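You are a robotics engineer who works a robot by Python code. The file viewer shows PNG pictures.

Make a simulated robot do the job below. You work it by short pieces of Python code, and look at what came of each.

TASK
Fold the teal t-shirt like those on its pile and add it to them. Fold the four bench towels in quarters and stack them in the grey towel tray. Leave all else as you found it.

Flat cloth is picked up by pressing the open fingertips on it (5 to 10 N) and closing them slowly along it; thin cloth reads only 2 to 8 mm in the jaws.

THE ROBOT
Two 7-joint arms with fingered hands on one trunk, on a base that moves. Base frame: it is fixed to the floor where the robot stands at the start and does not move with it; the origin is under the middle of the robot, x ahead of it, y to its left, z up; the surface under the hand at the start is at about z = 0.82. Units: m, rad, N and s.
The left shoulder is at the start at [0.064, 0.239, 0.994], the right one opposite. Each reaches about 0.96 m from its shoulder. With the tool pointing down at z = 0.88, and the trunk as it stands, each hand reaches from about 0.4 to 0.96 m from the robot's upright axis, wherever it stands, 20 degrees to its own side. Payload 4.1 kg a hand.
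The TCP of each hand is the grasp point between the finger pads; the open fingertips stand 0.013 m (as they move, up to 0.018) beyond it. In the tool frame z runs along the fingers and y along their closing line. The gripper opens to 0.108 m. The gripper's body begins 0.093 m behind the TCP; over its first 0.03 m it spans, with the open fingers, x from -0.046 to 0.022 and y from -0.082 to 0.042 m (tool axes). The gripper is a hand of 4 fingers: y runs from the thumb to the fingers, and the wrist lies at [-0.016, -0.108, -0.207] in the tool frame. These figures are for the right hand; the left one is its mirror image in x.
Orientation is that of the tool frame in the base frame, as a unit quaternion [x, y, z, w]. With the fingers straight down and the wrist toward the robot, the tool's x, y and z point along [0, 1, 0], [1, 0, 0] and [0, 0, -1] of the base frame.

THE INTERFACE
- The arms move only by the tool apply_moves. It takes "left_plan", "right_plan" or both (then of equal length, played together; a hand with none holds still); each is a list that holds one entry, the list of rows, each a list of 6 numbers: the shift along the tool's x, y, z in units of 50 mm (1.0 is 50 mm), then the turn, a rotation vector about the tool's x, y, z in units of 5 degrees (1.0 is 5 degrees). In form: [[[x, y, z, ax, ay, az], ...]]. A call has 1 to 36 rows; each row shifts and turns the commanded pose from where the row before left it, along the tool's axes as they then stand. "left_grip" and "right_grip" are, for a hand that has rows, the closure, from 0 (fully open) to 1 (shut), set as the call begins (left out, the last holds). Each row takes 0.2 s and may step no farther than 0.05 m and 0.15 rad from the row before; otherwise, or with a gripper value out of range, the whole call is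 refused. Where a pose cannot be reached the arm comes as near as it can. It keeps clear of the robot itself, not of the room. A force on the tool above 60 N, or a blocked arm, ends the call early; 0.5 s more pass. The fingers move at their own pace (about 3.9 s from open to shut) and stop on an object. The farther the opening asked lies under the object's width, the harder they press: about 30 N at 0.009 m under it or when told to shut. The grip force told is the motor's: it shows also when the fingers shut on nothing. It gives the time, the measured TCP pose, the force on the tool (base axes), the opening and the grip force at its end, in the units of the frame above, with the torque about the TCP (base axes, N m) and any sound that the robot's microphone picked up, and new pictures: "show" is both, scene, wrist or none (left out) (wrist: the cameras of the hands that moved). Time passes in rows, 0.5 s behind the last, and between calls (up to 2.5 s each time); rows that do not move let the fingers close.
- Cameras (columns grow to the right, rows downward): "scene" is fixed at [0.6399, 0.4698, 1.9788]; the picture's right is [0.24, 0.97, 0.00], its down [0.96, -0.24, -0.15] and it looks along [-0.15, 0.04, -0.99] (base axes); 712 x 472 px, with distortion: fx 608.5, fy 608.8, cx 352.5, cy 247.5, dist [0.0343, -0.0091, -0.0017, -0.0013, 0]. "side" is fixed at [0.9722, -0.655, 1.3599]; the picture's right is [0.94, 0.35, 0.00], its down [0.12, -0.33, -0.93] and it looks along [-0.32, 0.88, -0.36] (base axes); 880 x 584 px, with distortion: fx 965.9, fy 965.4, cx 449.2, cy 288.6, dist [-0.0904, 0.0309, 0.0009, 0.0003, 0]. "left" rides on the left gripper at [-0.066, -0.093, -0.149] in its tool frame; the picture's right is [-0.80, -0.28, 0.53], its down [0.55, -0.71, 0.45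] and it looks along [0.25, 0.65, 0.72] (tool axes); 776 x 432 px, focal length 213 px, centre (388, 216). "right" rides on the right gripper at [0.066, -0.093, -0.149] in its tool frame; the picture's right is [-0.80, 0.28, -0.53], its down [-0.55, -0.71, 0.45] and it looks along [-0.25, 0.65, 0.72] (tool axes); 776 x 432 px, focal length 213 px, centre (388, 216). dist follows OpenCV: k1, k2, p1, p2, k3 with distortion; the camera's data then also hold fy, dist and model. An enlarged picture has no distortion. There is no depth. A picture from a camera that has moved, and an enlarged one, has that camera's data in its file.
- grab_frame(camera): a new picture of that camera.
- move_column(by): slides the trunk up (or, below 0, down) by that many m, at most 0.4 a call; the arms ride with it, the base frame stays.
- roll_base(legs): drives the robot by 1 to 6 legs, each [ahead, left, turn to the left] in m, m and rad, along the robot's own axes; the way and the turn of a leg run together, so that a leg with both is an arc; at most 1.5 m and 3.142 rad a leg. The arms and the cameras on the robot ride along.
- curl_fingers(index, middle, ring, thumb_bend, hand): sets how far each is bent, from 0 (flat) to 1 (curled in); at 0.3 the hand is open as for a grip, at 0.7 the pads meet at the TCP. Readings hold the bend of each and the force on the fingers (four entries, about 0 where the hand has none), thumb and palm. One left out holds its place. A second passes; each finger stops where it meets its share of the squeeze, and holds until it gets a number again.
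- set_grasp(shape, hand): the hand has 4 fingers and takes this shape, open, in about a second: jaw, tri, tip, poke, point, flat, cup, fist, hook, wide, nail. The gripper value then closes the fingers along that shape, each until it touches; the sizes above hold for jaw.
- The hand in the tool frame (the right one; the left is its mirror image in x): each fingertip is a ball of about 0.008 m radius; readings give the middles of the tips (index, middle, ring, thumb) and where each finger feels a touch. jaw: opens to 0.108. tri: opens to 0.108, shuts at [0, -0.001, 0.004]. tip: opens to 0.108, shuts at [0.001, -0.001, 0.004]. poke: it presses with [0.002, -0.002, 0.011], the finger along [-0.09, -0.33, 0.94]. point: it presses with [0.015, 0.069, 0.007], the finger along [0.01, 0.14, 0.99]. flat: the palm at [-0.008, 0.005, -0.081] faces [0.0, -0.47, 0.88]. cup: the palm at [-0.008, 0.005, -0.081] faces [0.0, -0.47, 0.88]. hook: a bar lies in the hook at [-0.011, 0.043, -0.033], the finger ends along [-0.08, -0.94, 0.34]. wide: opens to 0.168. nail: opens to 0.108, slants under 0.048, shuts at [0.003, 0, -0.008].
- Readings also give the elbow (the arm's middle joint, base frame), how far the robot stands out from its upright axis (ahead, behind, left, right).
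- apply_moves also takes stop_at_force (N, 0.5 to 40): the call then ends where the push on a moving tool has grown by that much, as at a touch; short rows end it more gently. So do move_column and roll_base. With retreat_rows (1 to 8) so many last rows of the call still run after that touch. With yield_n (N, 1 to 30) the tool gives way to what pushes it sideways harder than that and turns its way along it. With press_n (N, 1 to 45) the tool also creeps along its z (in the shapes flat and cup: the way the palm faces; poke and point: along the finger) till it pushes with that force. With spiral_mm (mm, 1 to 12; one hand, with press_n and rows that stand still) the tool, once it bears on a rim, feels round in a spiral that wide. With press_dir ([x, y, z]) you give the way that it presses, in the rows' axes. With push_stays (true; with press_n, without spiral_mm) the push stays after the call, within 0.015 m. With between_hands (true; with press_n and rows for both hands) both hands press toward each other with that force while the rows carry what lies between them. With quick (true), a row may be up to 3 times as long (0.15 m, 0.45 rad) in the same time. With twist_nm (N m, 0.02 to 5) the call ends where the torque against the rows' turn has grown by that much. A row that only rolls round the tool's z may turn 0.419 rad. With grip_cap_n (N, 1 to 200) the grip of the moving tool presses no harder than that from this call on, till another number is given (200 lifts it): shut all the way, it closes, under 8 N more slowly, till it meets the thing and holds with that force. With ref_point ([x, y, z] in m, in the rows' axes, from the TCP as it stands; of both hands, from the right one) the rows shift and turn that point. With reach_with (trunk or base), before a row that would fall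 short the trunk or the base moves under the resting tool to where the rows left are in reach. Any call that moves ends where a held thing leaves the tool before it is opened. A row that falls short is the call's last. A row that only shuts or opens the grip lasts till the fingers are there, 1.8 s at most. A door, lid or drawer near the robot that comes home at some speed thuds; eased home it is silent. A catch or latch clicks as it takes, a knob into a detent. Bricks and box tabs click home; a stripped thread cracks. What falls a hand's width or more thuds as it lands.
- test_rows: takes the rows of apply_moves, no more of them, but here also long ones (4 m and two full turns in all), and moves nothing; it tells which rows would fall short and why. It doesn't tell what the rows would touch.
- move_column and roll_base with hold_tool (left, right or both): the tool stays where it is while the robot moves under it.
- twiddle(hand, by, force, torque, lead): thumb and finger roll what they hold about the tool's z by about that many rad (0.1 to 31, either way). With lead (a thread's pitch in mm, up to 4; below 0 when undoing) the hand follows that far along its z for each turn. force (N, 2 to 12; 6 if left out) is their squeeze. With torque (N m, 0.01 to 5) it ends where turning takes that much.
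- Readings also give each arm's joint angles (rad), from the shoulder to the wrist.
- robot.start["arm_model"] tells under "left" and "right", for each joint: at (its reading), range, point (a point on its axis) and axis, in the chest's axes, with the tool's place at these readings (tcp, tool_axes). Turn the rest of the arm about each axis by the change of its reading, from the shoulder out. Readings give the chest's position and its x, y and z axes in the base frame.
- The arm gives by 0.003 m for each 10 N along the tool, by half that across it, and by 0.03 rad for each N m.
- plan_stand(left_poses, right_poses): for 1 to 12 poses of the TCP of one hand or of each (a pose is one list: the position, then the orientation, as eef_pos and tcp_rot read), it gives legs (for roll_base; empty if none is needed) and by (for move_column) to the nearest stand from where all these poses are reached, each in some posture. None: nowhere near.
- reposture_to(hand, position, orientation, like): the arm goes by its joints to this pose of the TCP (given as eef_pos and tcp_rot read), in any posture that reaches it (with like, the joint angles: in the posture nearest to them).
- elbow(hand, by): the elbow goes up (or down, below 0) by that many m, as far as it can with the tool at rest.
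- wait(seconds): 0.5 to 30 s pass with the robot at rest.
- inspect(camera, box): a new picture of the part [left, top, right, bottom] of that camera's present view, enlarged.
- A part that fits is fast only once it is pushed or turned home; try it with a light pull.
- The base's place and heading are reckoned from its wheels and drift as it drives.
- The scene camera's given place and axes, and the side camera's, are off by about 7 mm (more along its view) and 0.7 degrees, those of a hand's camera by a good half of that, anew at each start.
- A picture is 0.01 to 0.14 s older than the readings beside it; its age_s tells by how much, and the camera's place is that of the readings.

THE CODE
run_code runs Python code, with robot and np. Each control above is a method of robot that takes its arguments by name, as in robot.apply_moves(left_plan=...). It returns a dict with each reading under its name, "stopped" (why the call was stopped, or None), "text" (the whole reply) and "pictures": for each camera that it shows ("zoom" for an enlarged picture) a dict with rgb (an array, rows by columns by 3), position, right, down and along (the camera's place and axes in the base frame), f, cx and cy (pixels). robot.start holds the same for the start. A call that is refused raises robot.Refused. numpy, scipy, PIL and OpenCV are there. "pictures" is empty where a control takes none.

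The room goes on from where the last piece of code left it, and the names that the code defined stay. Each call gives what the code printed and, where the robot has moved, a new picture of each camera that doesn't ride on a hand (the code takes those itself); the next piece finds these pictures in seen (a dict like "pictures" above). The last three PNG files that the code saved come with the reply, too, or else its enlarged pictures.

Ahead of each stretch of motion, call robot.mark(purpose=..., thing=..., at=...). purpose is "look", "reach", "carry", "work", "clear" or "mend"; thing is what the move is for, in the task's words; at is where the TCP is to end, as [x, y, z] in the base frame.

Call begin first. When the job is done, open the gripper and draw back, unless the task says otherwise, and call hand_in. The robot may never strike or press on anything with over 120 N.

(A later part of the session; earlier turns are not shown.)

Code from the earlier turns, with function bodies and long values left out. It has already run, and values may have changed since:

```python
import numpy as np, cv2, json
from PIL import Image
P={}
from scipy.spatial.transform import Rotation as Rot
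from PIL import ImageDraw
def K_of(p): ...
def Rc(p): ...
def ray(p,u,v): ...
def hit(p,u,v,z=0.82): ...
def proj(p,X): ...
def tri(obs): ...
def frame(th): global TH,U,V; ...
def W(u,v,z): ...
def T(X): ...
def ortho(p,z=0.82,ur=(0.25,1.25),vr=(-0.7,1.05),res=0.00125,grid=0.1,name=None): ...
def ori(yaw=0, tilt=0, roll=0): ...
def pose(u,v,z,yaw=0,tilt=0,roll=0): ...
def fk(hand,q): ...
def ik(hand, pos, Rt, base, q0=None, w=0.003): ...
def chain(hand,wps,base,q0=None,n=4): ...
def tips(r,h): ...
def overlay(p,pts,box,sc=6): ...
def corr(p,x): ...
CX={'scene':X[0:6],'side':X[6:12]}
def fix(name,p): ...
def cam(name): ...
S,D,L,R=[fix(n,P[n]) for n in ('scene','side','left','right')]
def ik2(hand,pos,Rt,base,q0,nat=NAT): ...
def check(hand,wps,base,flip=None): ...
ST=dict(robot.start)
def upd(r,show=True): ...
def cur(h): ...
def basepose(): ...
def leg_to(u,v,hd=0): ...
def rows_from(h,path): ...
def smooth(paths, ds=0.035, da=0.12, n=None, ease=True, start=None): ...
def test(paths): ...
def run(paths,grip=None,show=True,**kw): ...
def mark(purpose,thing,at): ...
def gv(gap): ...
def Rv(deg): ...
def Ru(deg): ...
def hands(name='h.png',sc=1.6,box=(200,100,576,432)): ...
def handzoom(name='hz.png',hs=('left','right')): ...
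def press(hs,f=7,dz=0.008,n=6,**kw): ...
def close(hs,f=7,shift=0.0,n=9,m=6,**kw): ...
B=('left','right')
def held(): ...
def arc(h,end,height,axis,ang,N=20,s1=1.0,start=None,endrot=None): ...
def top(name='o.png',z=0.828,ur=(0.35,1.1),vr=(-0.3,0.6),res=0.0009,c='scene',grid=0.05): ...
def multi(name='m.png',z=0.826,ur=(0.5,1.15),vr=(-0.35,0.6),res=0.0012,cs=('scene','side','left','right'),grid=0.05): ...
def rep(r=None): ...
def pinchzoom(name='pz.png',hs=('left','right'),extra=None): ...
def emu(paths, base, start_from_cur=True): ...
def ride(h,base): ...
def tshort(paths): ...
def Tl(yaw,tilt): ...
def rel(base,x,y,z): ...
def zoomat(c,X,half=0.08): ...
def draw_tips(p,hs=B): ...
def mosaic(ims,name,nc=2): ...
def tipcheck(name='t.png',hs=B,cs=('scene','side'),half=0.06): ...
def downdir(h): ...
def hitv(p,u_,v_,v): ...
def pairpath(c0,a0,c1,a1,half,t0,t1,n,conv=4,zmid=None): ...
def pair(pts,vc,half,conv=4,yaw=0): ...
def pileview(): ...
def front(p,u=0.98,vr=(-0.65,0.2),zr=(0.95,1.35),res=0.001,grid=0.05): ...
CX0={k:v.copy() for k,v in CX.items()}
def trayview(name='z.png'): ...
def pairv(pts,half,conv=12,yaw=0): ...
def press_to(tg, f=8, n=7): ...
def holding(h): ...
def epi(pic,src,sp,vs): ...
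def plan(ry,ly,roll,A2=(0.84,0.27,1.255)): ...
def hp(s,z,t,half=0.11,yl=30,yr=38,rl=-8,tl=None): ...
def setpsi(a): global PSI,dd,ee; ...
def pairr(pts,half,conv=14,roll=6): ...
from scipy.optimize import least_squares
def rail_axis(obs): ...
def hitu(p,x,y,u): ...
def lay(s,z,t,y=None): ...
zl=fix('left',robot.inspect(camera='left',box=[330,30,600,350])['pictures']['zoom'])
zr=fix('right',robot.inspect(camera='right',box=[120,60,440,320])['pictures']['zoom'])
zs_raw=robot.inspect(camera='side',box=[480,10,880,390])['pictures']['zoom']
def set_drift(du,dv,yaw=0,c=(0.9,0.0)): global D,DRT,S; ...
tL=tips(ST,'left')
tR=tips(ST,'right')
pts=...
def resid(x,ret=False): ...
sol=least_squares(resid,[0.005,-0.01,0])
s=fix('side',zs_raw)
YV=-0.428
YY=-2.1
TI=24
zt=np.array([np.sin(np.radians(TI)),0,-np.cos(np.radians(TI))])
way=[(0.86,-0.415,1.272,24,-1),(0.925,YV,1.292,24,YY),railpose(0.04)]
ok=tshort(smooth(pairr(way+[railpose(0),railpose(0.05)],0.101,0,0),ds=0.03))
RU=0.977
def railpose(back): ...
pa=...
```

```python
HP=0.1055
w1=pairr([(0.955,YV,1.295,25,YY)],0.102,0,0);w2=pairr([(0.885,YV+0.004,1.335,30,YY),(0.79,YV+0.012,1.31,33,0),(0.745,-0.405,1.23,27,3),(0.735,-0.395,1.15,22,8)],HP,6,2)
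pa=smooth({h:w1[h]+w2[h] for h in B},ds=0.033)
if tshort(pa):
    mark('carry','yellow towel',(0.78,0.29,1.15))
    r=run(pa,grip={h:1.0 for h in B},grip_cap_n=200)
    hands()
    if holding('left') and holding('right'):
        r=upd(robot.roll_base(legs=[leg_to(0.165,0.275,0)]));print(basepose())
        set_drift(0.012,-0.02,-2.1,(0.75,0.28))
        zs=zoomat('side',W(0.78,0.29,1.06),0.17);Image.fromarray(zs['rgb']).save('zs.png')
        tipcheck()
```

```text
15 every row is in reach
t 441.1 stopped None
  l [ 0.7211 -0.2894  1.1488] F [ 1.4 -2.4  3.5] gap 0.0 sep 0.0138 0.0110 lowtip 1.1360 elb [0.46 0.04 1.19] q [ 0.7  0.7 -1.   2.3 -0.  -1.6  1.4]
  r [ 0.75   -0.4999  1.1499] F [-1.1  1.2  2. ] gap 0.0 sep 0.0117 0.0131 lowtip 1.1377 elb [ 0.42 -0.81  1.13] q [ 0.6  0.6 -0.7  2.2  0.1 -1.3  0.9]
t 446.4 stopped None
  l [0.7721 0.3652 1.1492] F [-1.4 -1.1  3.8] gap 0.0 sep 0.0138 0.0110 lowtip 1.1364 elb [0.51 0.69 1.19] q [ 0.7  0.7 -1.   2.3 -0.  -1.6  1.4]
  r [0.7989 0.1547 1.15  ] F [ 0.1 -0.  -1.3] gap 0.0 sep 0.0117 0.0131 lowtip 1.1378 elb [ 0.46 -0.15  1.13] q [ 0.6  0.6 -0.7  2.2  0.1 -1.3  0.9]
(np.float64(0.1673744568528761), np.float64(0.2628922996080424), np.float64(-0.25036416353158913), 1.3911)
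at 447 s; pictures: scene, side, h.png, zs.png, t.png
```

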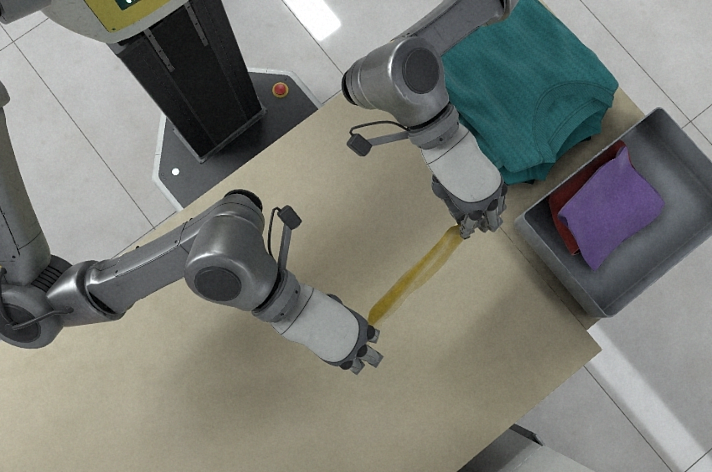

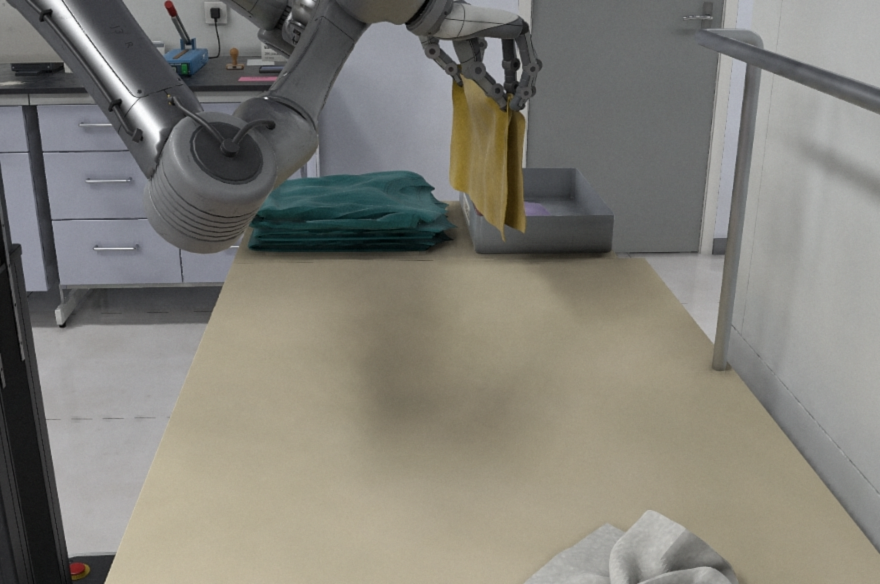

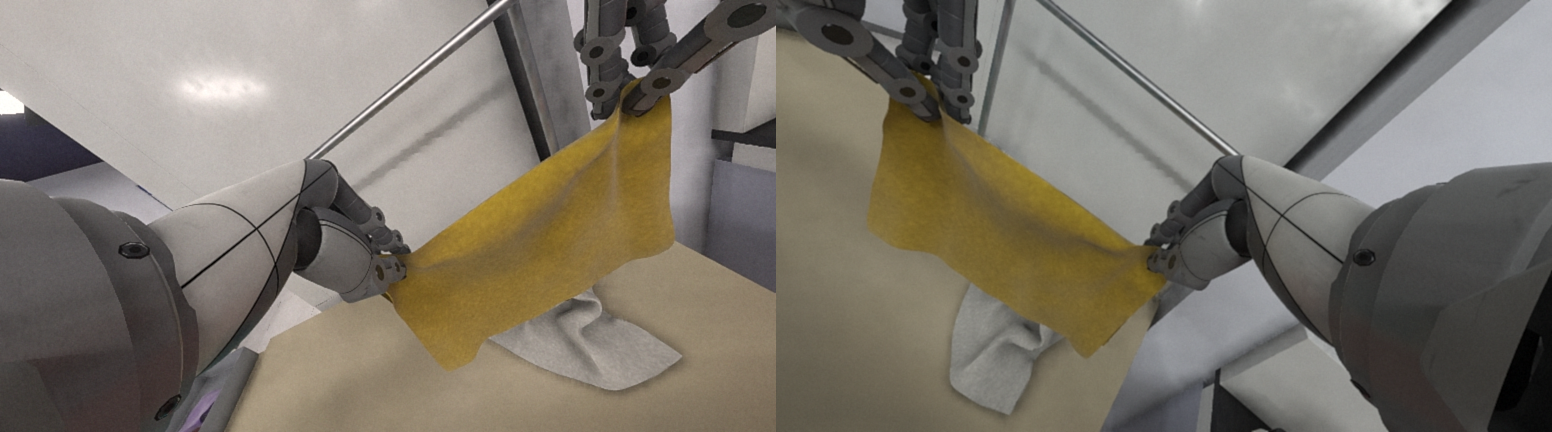

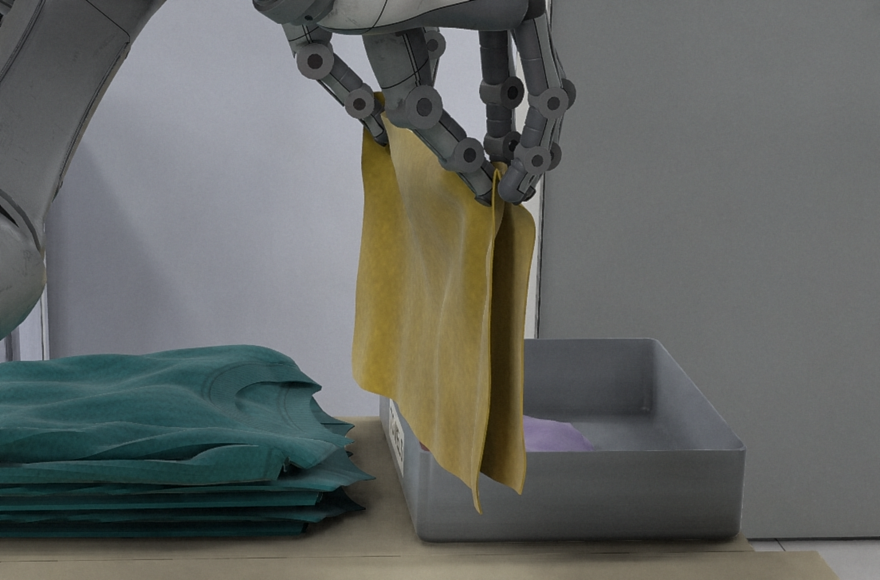

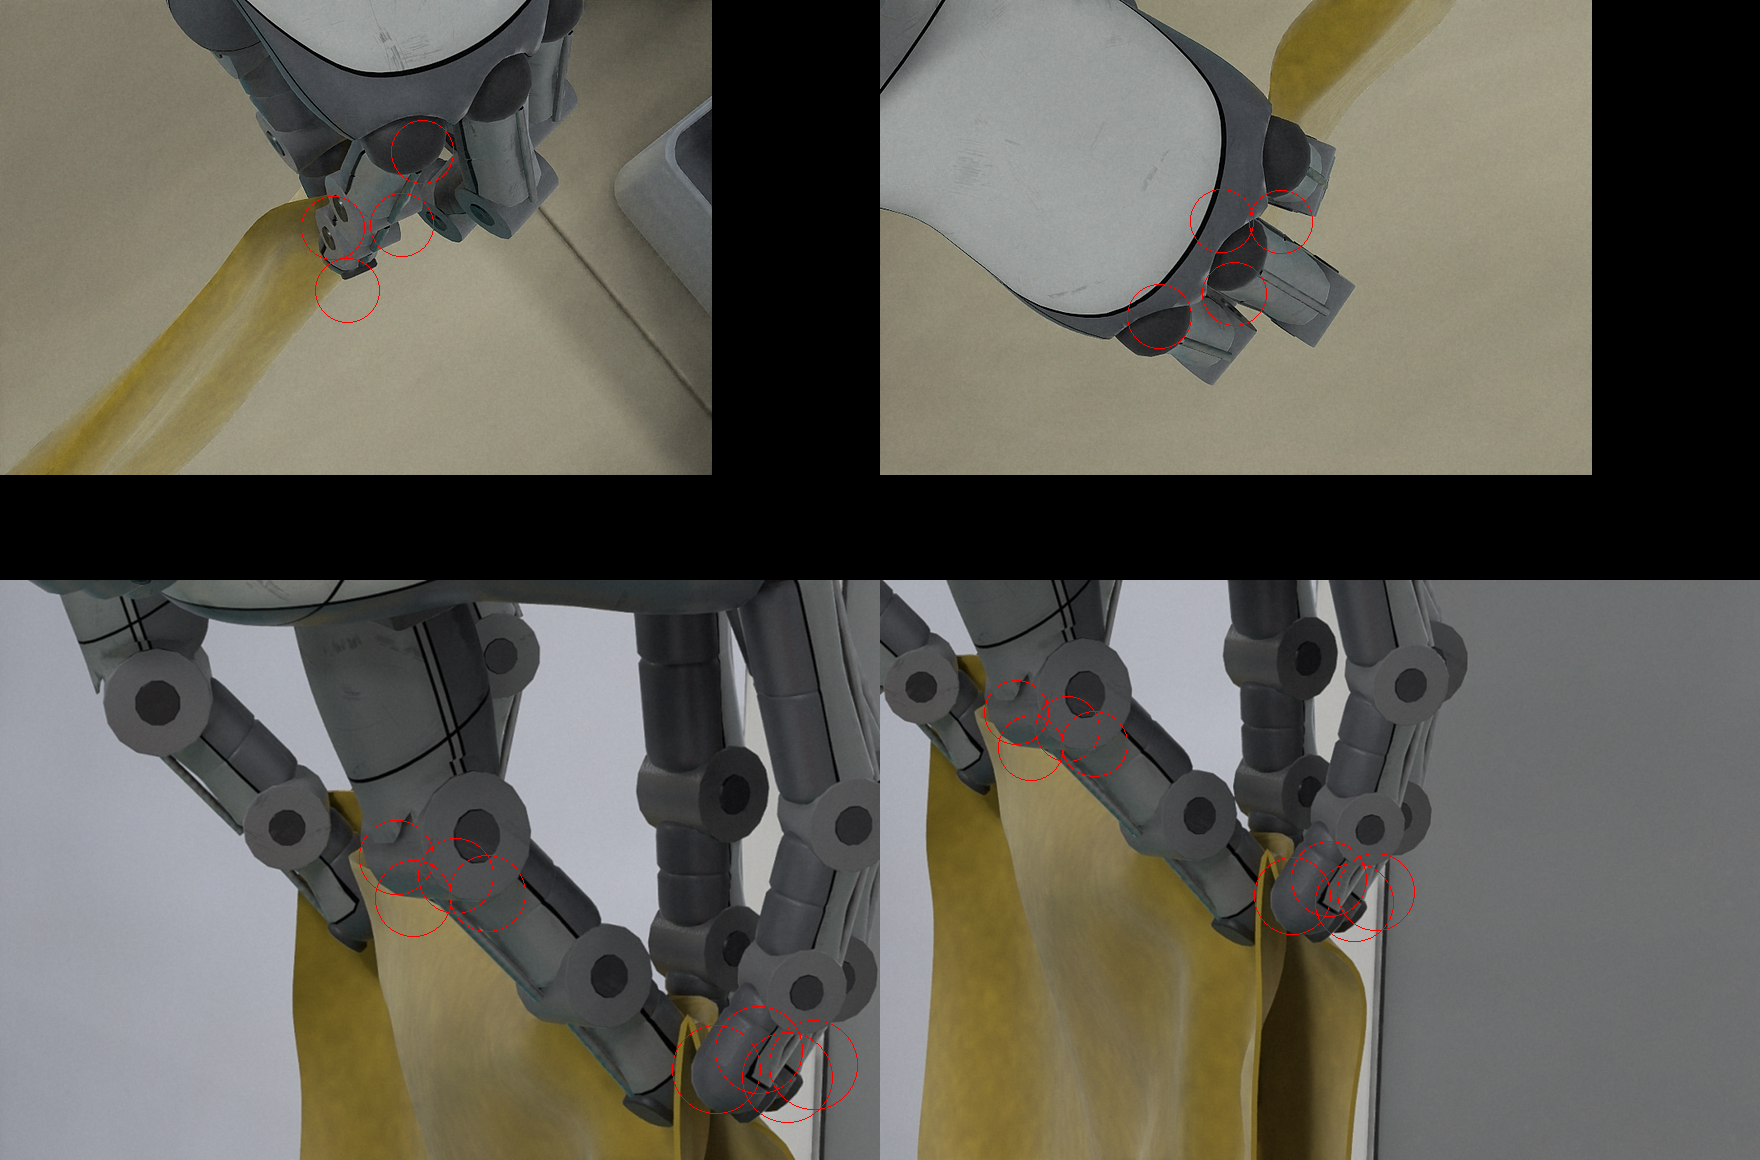

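```python
set_drift(0.021,-0.025,-2.1,(0.75,0.28))
setpsi(40);F0=np.array([0.697,0.198,0]);HP=0.107
way=[(0.83,0.305,1.09,22,25),lay(0.225,1.02,24),lay(0.215,0.992,25),lay(0.15,0.966,27),lay(0.08,0.925,29),lay(0.025,0.872,30),lay(0.0,0.842,30)]
pa=smooth(pairr(way,HP,7,2),ds=0.03)
if tshort(pa):
    mark('work','yellow towel',(0.63,0.28,0.842))
    r=run(pa)
    ps=multi(z=0.825,ur=(0.5,1.0),vr=(0.0,0.52),res=0.0008)
    zs=zoomat('side',W(0.75,0.26,0.86),0.14);Image.fromarray(zs['rgb']).save('zs.png')
```

```text
20 every row is in reach
t 451.5 stopped None
  l [0.628  0.2789 0.8428] F [ 1.2 -3.3  4.4] gap 0.0 sep 0.0138 0.0110 lowtip 0.8291 elb [0.33 0.5  1.02] q [ 0.2  0.1 -1.3  1.4 -0.9 -1.8  1.9]
  r [0.7653 0.1149 0.8422] F [ 1.   3.5 -0.3] gap 0.0 sep 0.0123 0.0109 lowtip 0.8279 elb [ 0.39 -0.21  1.12] q [ 0.4  0.7 -1.1  1.6  0.8  0.   0. ]
at 452 s; pictures: scene, side, m.png, zs.png
```

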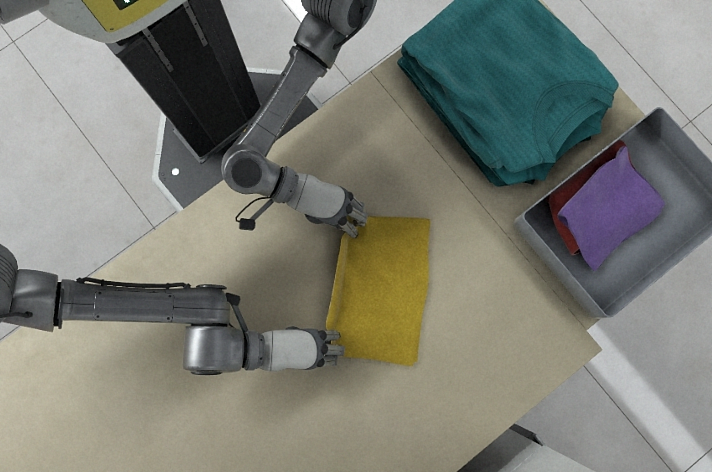

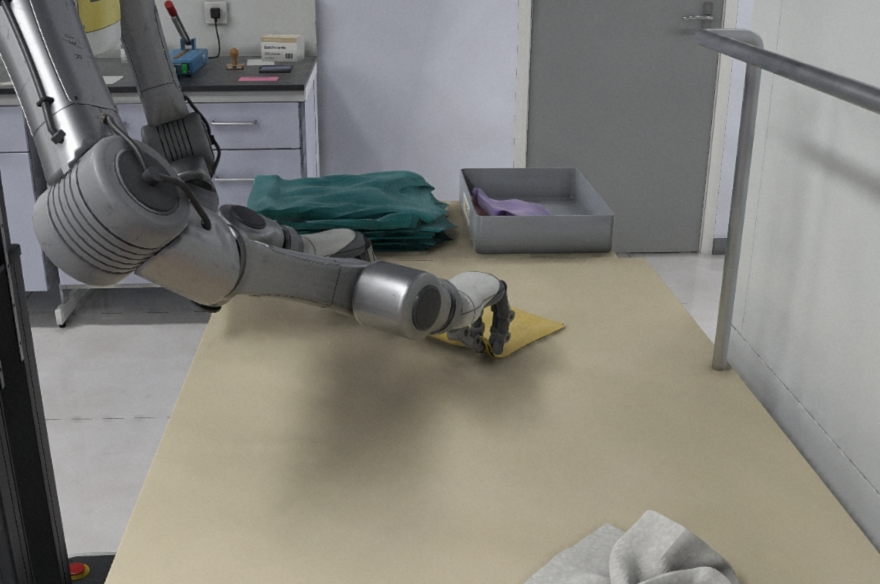

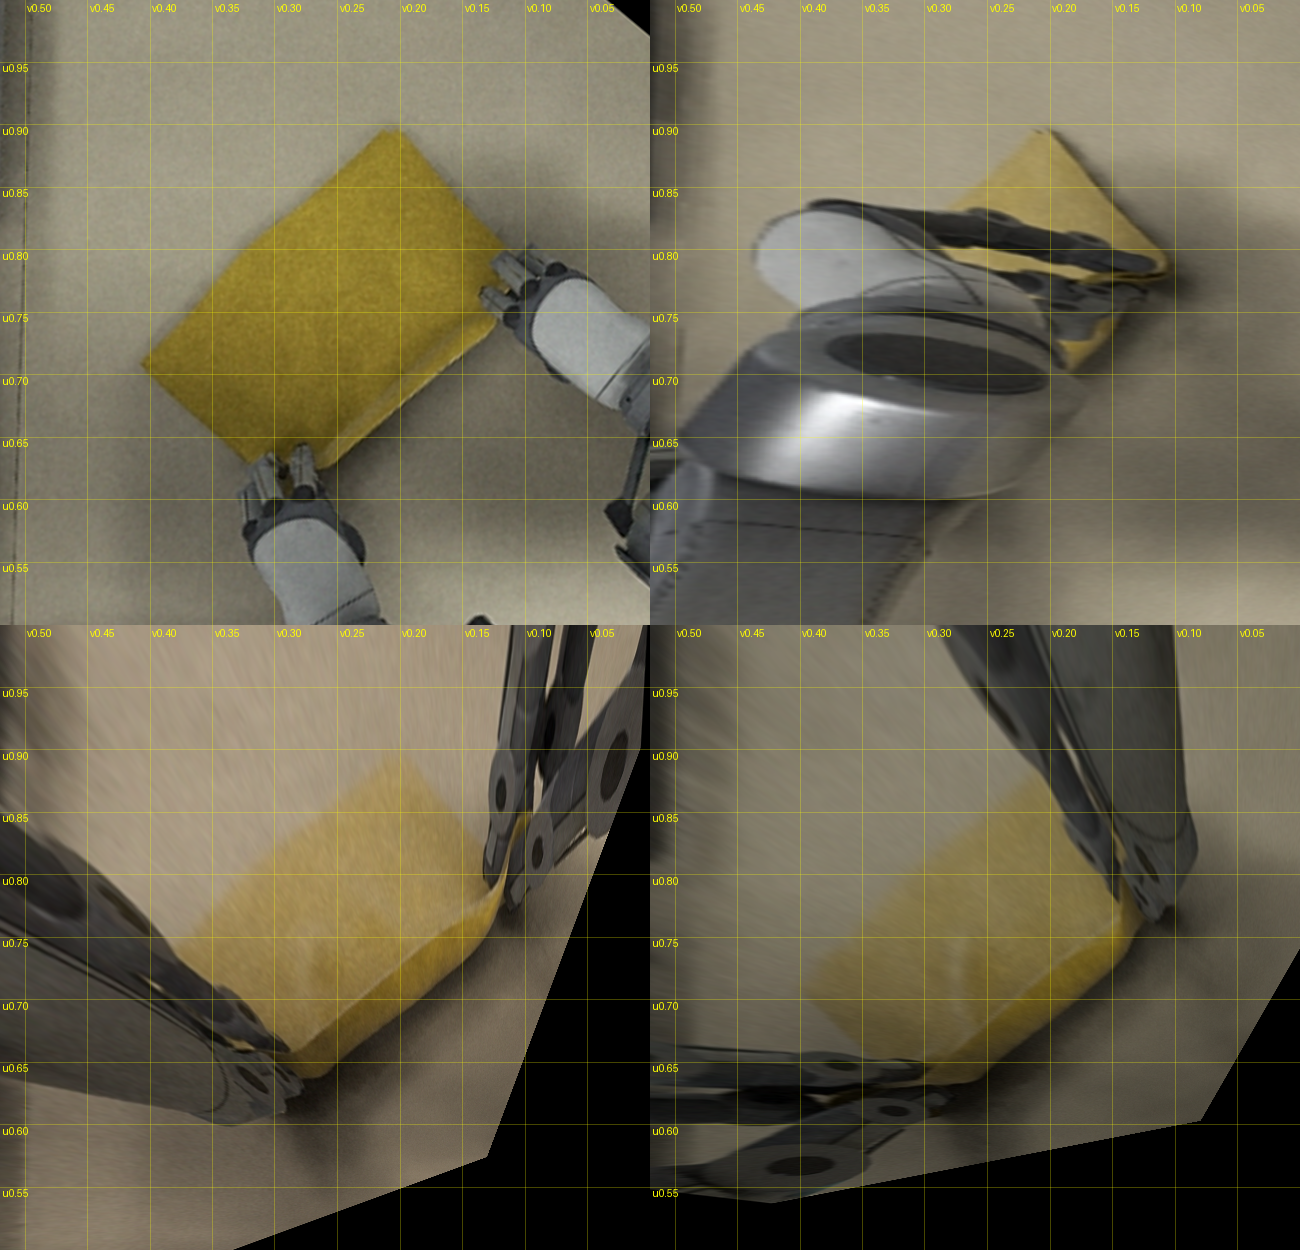

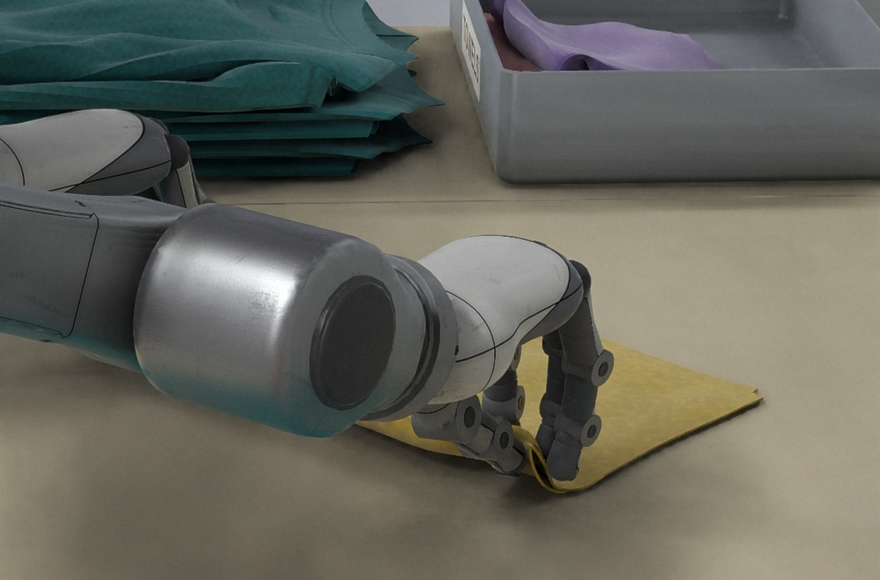

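```python
p1=smooth(pairr([lay(-0.004,0.843,14)],HP+0.002,7,2),n=5,ease=False)
a_=pairr([lay(-0.035,0.842,5),lay(-0.058,0.853,3)],HP+0.003,7,2)
Y=-45;C=(0.742,0.25)
hv=pairr([(*C,0.866,3,Y)],0.056,11,6)
mid={'left':[((0.683,0.298,0.905),ori(-10,3,-4))],'right':[((0.712,0.127,0.905),ori(8,3,4))]}
p2=smooth({h:a_[h]+mid[h]+hv[h] for h in B},ds=0.03,da=0.13,start={h:p1[h][-1] for h in B})
pa={h:p1[h]+p2[h] for h in B}
if tshort(pa):
    mark('clear','yellow towel',a_['left'][-1][0])
    r=run({h:pa[h][:9] for h in B},grip={h:gv(0.034) for h in B},show=False)
    mark('reach','yellow towel',hv['left'][-1][0])
    r=run({h:pa[h][9:] for h in B},grip={h:gv(0.056) for h in B})
    ps=multi(z=0.826,ur=(0.55,0.95),vr=(0.04,0.46),res=0.0006)
    zs=zoomat('side',W(0.75,0.25,0.87),0.13);Image.fromarray(zs['rgb']).save('zs.png')
    for h in B: print(np.round([T(x) for x in tips(ST,h)],3))
```

```text
22 every row is in reach
t 457.6 stopped None
  l [0.782  0.2902 0.8662] F [-0.6 -0.7  2.6] gap 0.0546 sep 0.0724 0.0715 lowtip 0.8537 elb [0.54 0.65 1.2 ] q [ 0.9  0.6 -1.4  1.5  0.9 -0.5  0.3]
  r [0.7029 0.2096 0.8647] F [ 0.7 -0.3  1.6] gap 0.0541 sep 0.0705 0.0716 lowtip 0.8512 elb [0.35 0.01 1.02] q [ 0.2  0.1 -0.9  1.6 -0.4 -1.6  1.6]
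[[0.795 0.256 0.865]
 [0.809 0.266 0.863]
 [0.824 0.274 0.865]
 [0.764 0.322 0.862]]
[[0.737 0.198 0.862]
 [0.728 0.181 0.862]
 [0.717 0.166 0.864]
 [0.672 0.227 0.859]]
at 458 s; pictures: scene, side, m.png, zs.png
```

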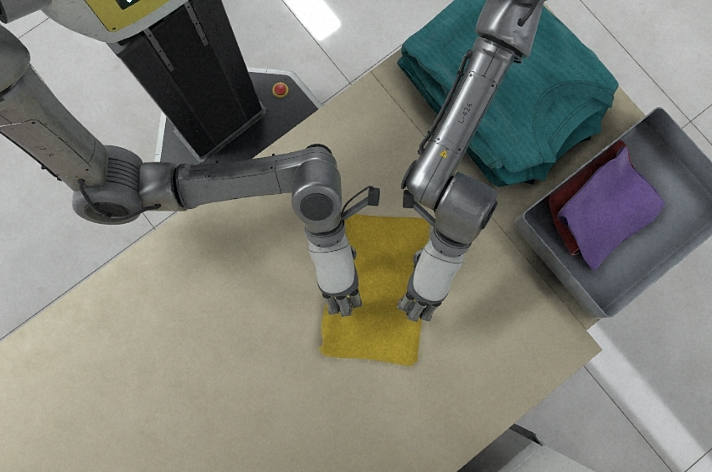

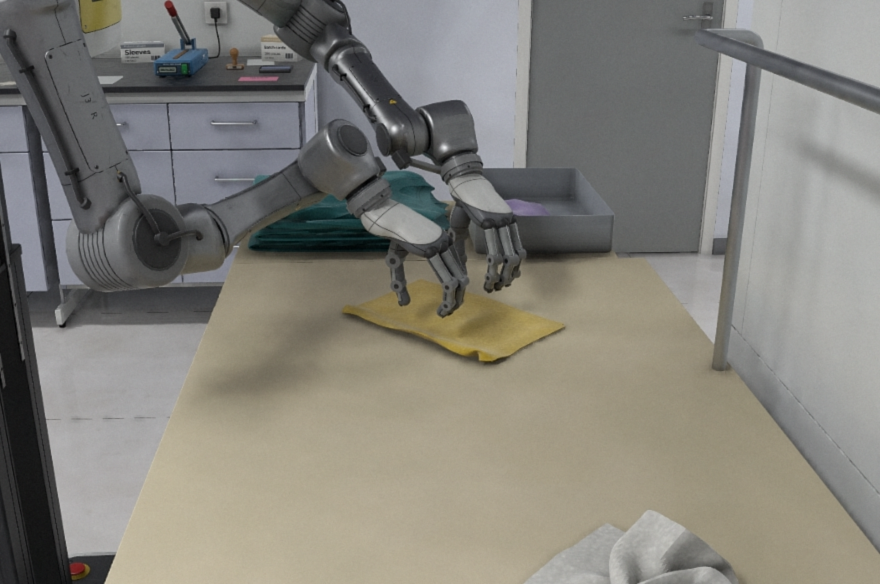

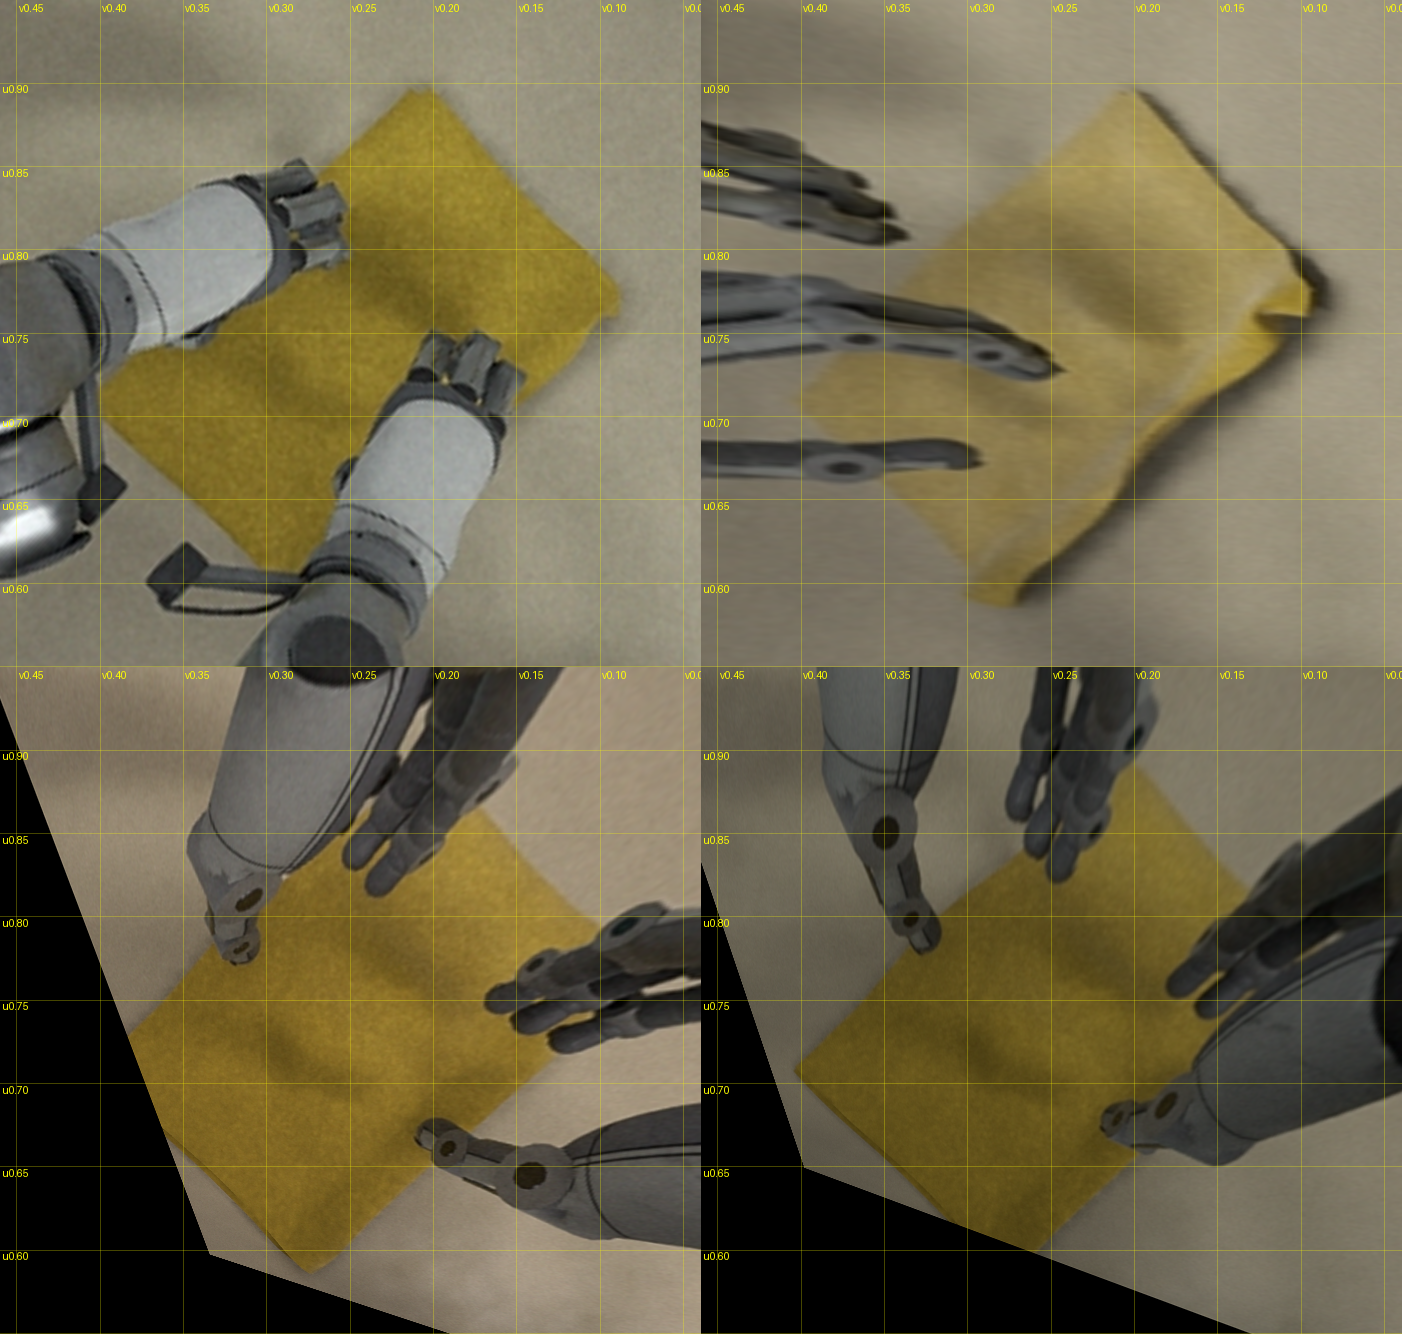

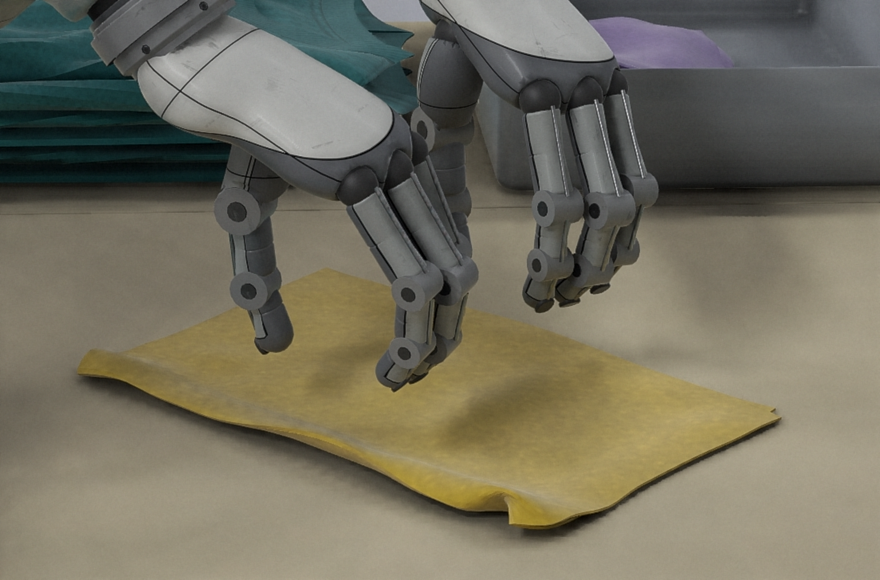

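```python
def pinch2(tg,f=12,need=8.5,n=11,hs=B):
    pa=smooth(tg,n=3,ease=False)
    if not tshort(pa): return
    run(pa,show=False)
    for i in range(3):
        press(hs,f=f,dz=0.003 if i==0 else 0.001,n=5 if i==0 else 4)
        if min(ST[h+'_contact_force'][2] for h in hs)>=need: break
    return close(hs,f=f,n=n)
Y=-45;C=(0.740,0.243);HALF=0.056
tg=pairr([(*C,0.8365,3,Y)],HALF,11,6)
mark('work','yellow towel',tg['left'][0][0])
r=pinch2(tg)
zs=zoomat('side',W(0.75,0.25,0.85),0.11);Image.fromarray(zs['rgb']).save('zs.png')
hands()
ps=multi(z=0.825,ur=(0.55,0.92),vr=(0.05,0.45),res=0.00055,cs=('right','scene'),grid=0.025)
```

```text
3 every row is in reach
t 459.9 stopped None
  l [0.7795 0.2814 0.8365] F [-1.6  1.7 12.2] gap 0.0562 sep 0.0730 0.0721 lowtip 0.8235 elb [0.54 0.64 1.18] q [ 0.8  0.6 -1.4  1.4  0.9 -0.5  0.3]
  r [0.7009 0.2037 0.8353] F [-2.5 -2.3 10.7] gap 0.0556 sep 0.0705 0.0716 lowtip 0.8221 elb [0.34 0.   1.02] q [ 0.2  0.1 -0.9  1.6 -0.4 -1.5  1.6]
t 464.8 stopped None
  l [0.7792 0.2812 0.835 ] F [-1.2  2.6 12. ] gap 0.0005 sep 0.0145 0.0162 lowtip 0.8234 elb [0.54 0.64 1.18] q [ 0.8  0.6 -1.4  1.4  0.9 -0.4  0.3]
  r [0.7018 0.2047 0.8337] F [-2.  -1.5 11.9] gap 0.0 sep 0.0062 0.0066 lowtip 0.8210 elb [0.34 0.   1.02] q [ 0.2  0.1 -0.9  1.5 -0.4 -1.5  1.6]
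at 465 s; pictures: scene, side, zs.png, h.png, m.png
```

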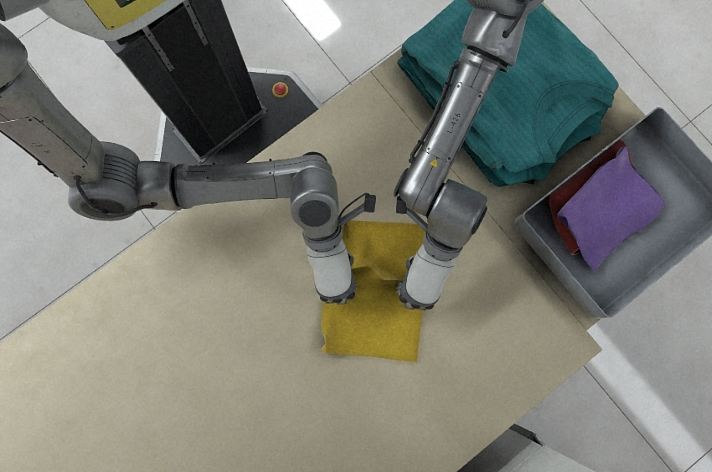

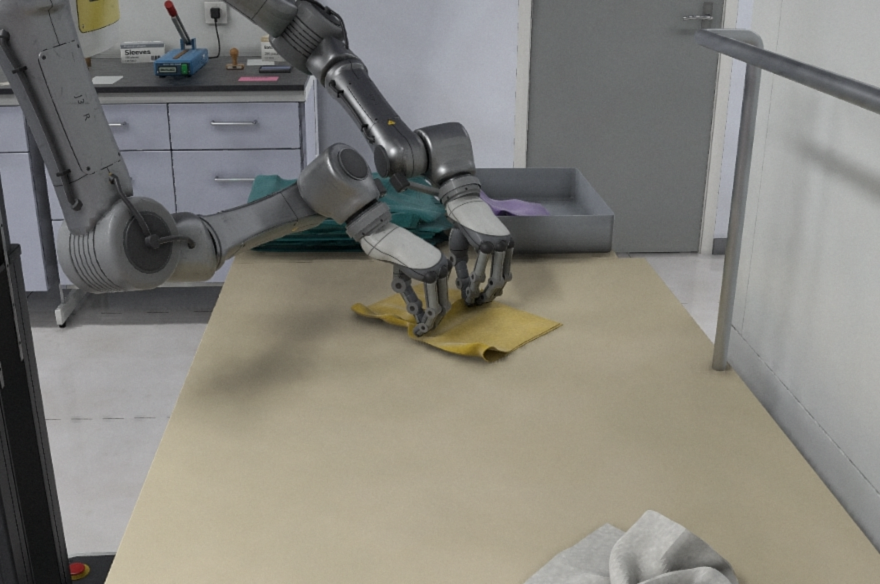

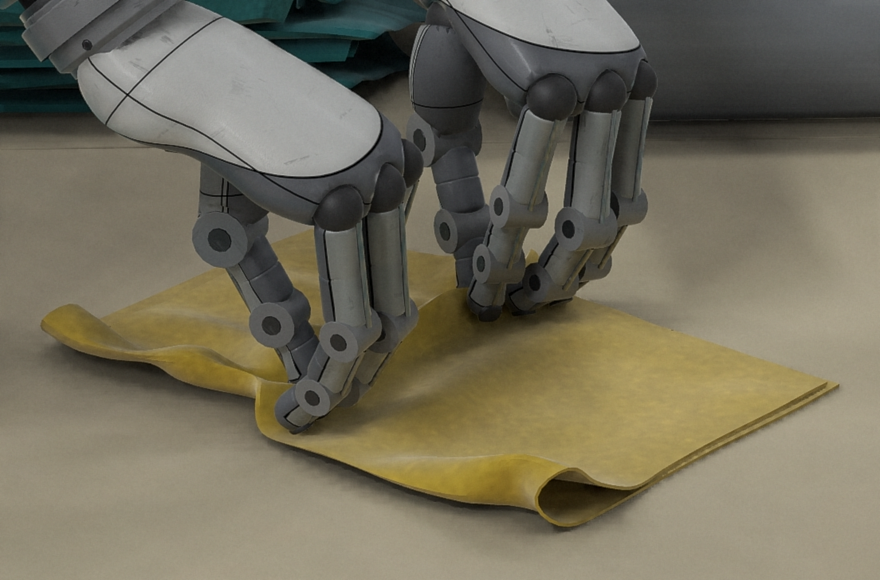

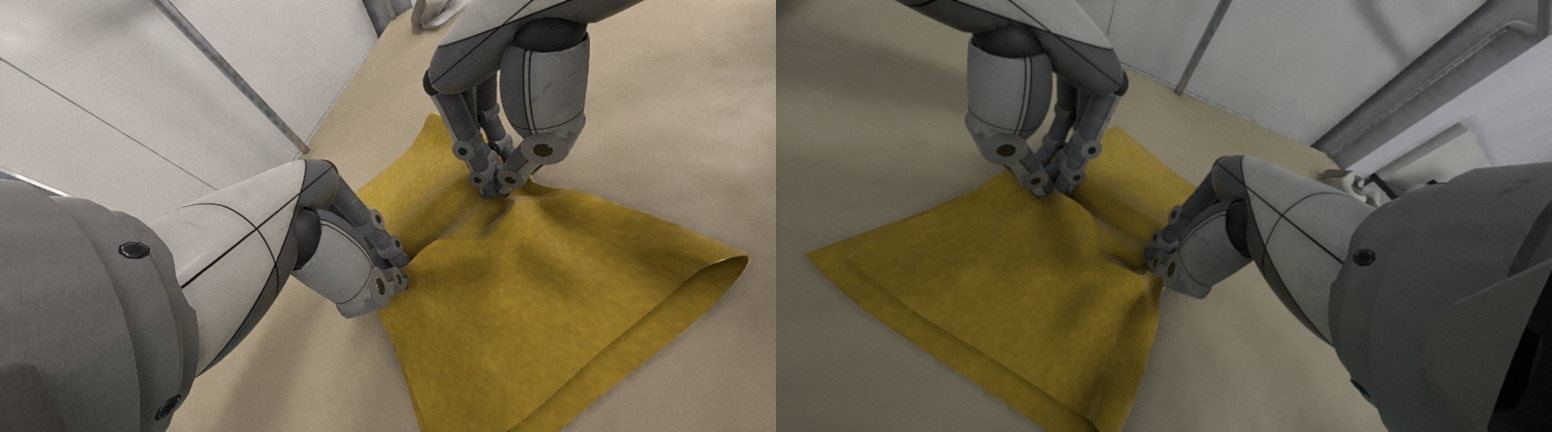

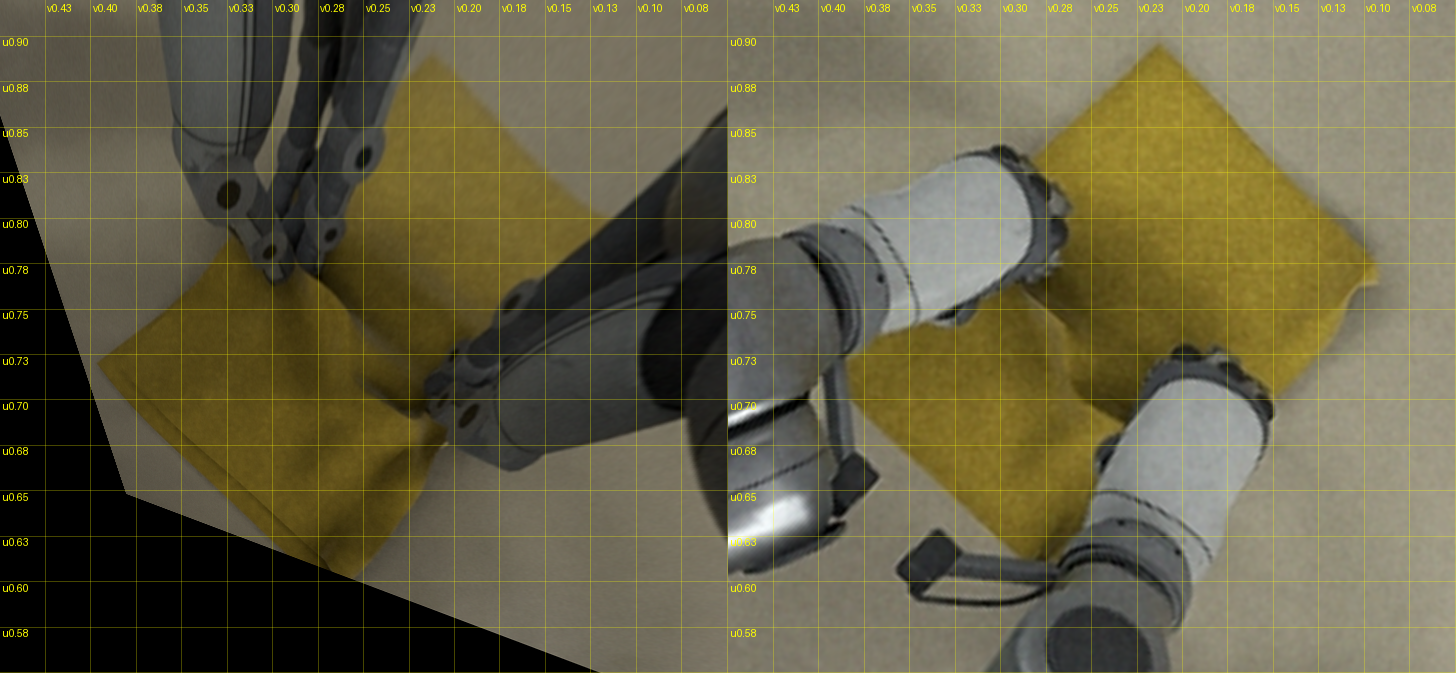

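```python
a=Image.fromarray(robot.inspect(camera='left',box=[455,135,565,225])['pictures']['zoom']['rgb']);b=Image.fromarray(robot.inspect(camera='right',box=[215,135,325,225])['pictures']['zoom']['rgb'])
c=Image.fromarray(robot.inspect(camera='left',box=[350,220,450,310])['pictures']['zoom']['rgb']);d=Image.fromarray(robot.inspect(camera='right',box=[320,220,420,310])['pictures']['zoom']['rgb'])
mosaic([a,b,c,d],'pz.png')
zs=zoomat('side',W(0.70,0.205,0.835),0.03);Image.fromarray(zs['rgb']).save('zs.png')
print(ST['right_fingertips'],ST['left_fingertips'])
```

```text
[[0.0081, -0.0018, 0.0026], [-0.01, -0.0014, 0.0036], [-0.027, -0.0002, 0.0002], [0.0008, -0.008, 0.0001]] [[-0.0072, -0.0038, 0.0021], [0.0101, -0.0021, 0.0025], [0.0272, 0.0003, 0.0001], [0.0, -0.0183, 0.0026]]
at 465 s; pictures: pz.png, zs.png
```

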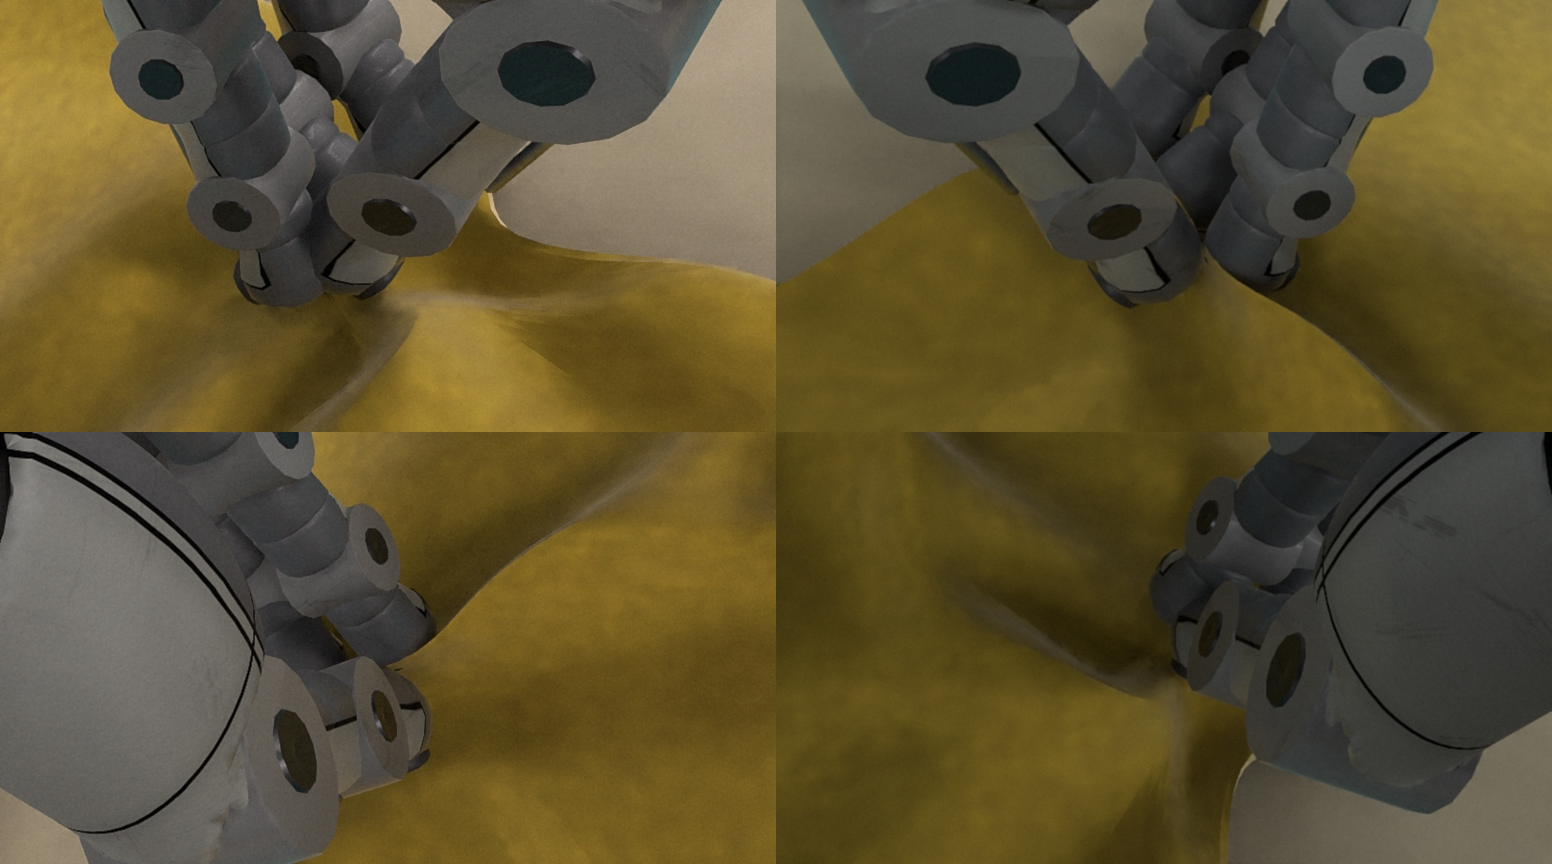

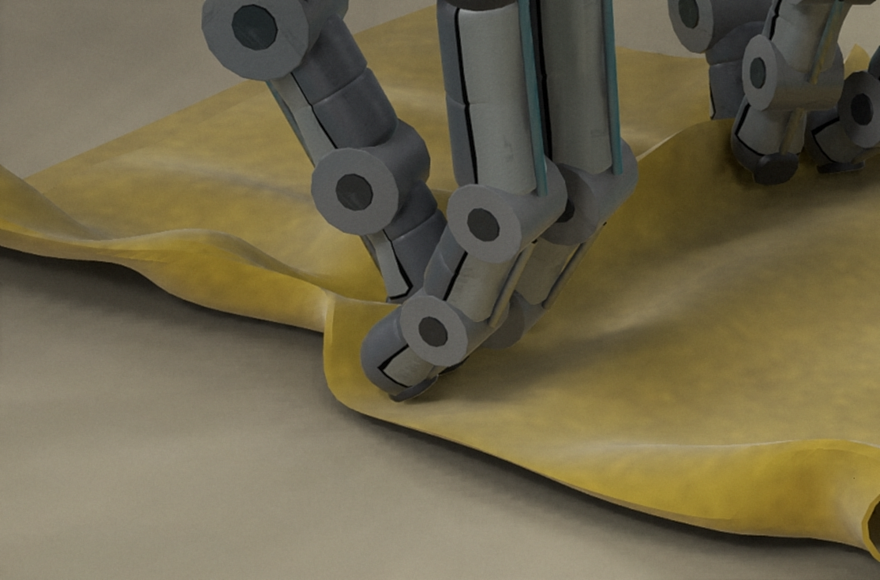

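```python
def repinch(h,P_,Rh,gap,f,need,zc=0.838):
    P_=np.array([P_[0],P_[1],0.0]);n=int(np.ceil(gap/0.028/0.2))
    path=[(cur(h)[0]+[0,0,0.009],Rh),(P_+[0,0,0.85],Rh)]+[(P_+[0,0,0.851],Rh)]*max(0,n-4)+[(P_+[0,0,0.844],Rh),(P_+[0,0,zc],Rh)]
    run({h:path},grip={h:gv(gap)},show=False)
    for i in range(3):
        press([h],f=f,dz=0.001,n=4)
        if ST[h+'_contact_force'][2]>=need: break
    return close([h],f=f,n=n+1)
mark('mend','yellow towel',(0.706,0.202,0.835))
r=repinch('right',(0.7065,0.202),ori(-36,1,5),0.066,7,4.5)
def pz():
    a=Image.fromarray(robot.inspect(camera='left',box=[455,135,565,225])['pictures']['zoom']['rgb']);b=Image.fromarray(robot.inspect(camera='right',box=[215,135,325,225])['pictures']['zoom']['rgb'])
    c=Image.fromarray(cam('left')['rgb']);d=Image.fromarray(cam('right')['rgb']);mosaic([a,b,c,d],'pz.png')
pz()
zs=zoomat('side',W(0.75,0.25,0.85),0.11);Image.fromarray(zs['rgb']).save('zs.png')
ps=multi(z=0.825,ur=(0.55,0.92),vr=(0.05,0.45),res=0.00055,cs=('right','scene'),grid=0.025)
```

```text
t 468.9 stopped None
  l [0.7793 0.2813 0.835 ] F [-2.   2.6 12.3] gap 0.0005 sep 0.0145 0.0162 lowtip 0.8234 elb [0.54 0.64 1.18] q [ 0.8  0.6 -1.4  1.4  0.9 -0.4  0.3]
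  r [0.705  0.2023 0.8342] F [-1.  -0.8  6. ] gap 0.0582 sep 0.0702 0.0748 lowtip 0.8209 elb [0.35 0.01 1.02] q [ 0.2  0.1 -0.9  1.5 -0.4 -1.5  1.6]
t 472.8 stopped None
  l [0.7793 0.2813 0.835 ] F [-2.   2.6 12.2] gap 0.0005 sep 0.0145 0.0162 lowtip 0.8233 elb [0.54 0.64 1.18] q [ 0.8  0.6 -1.4  1.4  0.9 -0.4  0.3]
  r [0.7058 0.2022 0.8353] F [-0.8 -1.3  7.8] gap 0.0016 sep 0.0116 0.0124 lowtip 0.8217 elb [0.35 0.01 1.02] q [ 0.2  0.1 -0.9  1.5 -0.4 -1.5  1.6]
at 473 s; pictures: scene, side, pz.png, zs.png, m.png
```

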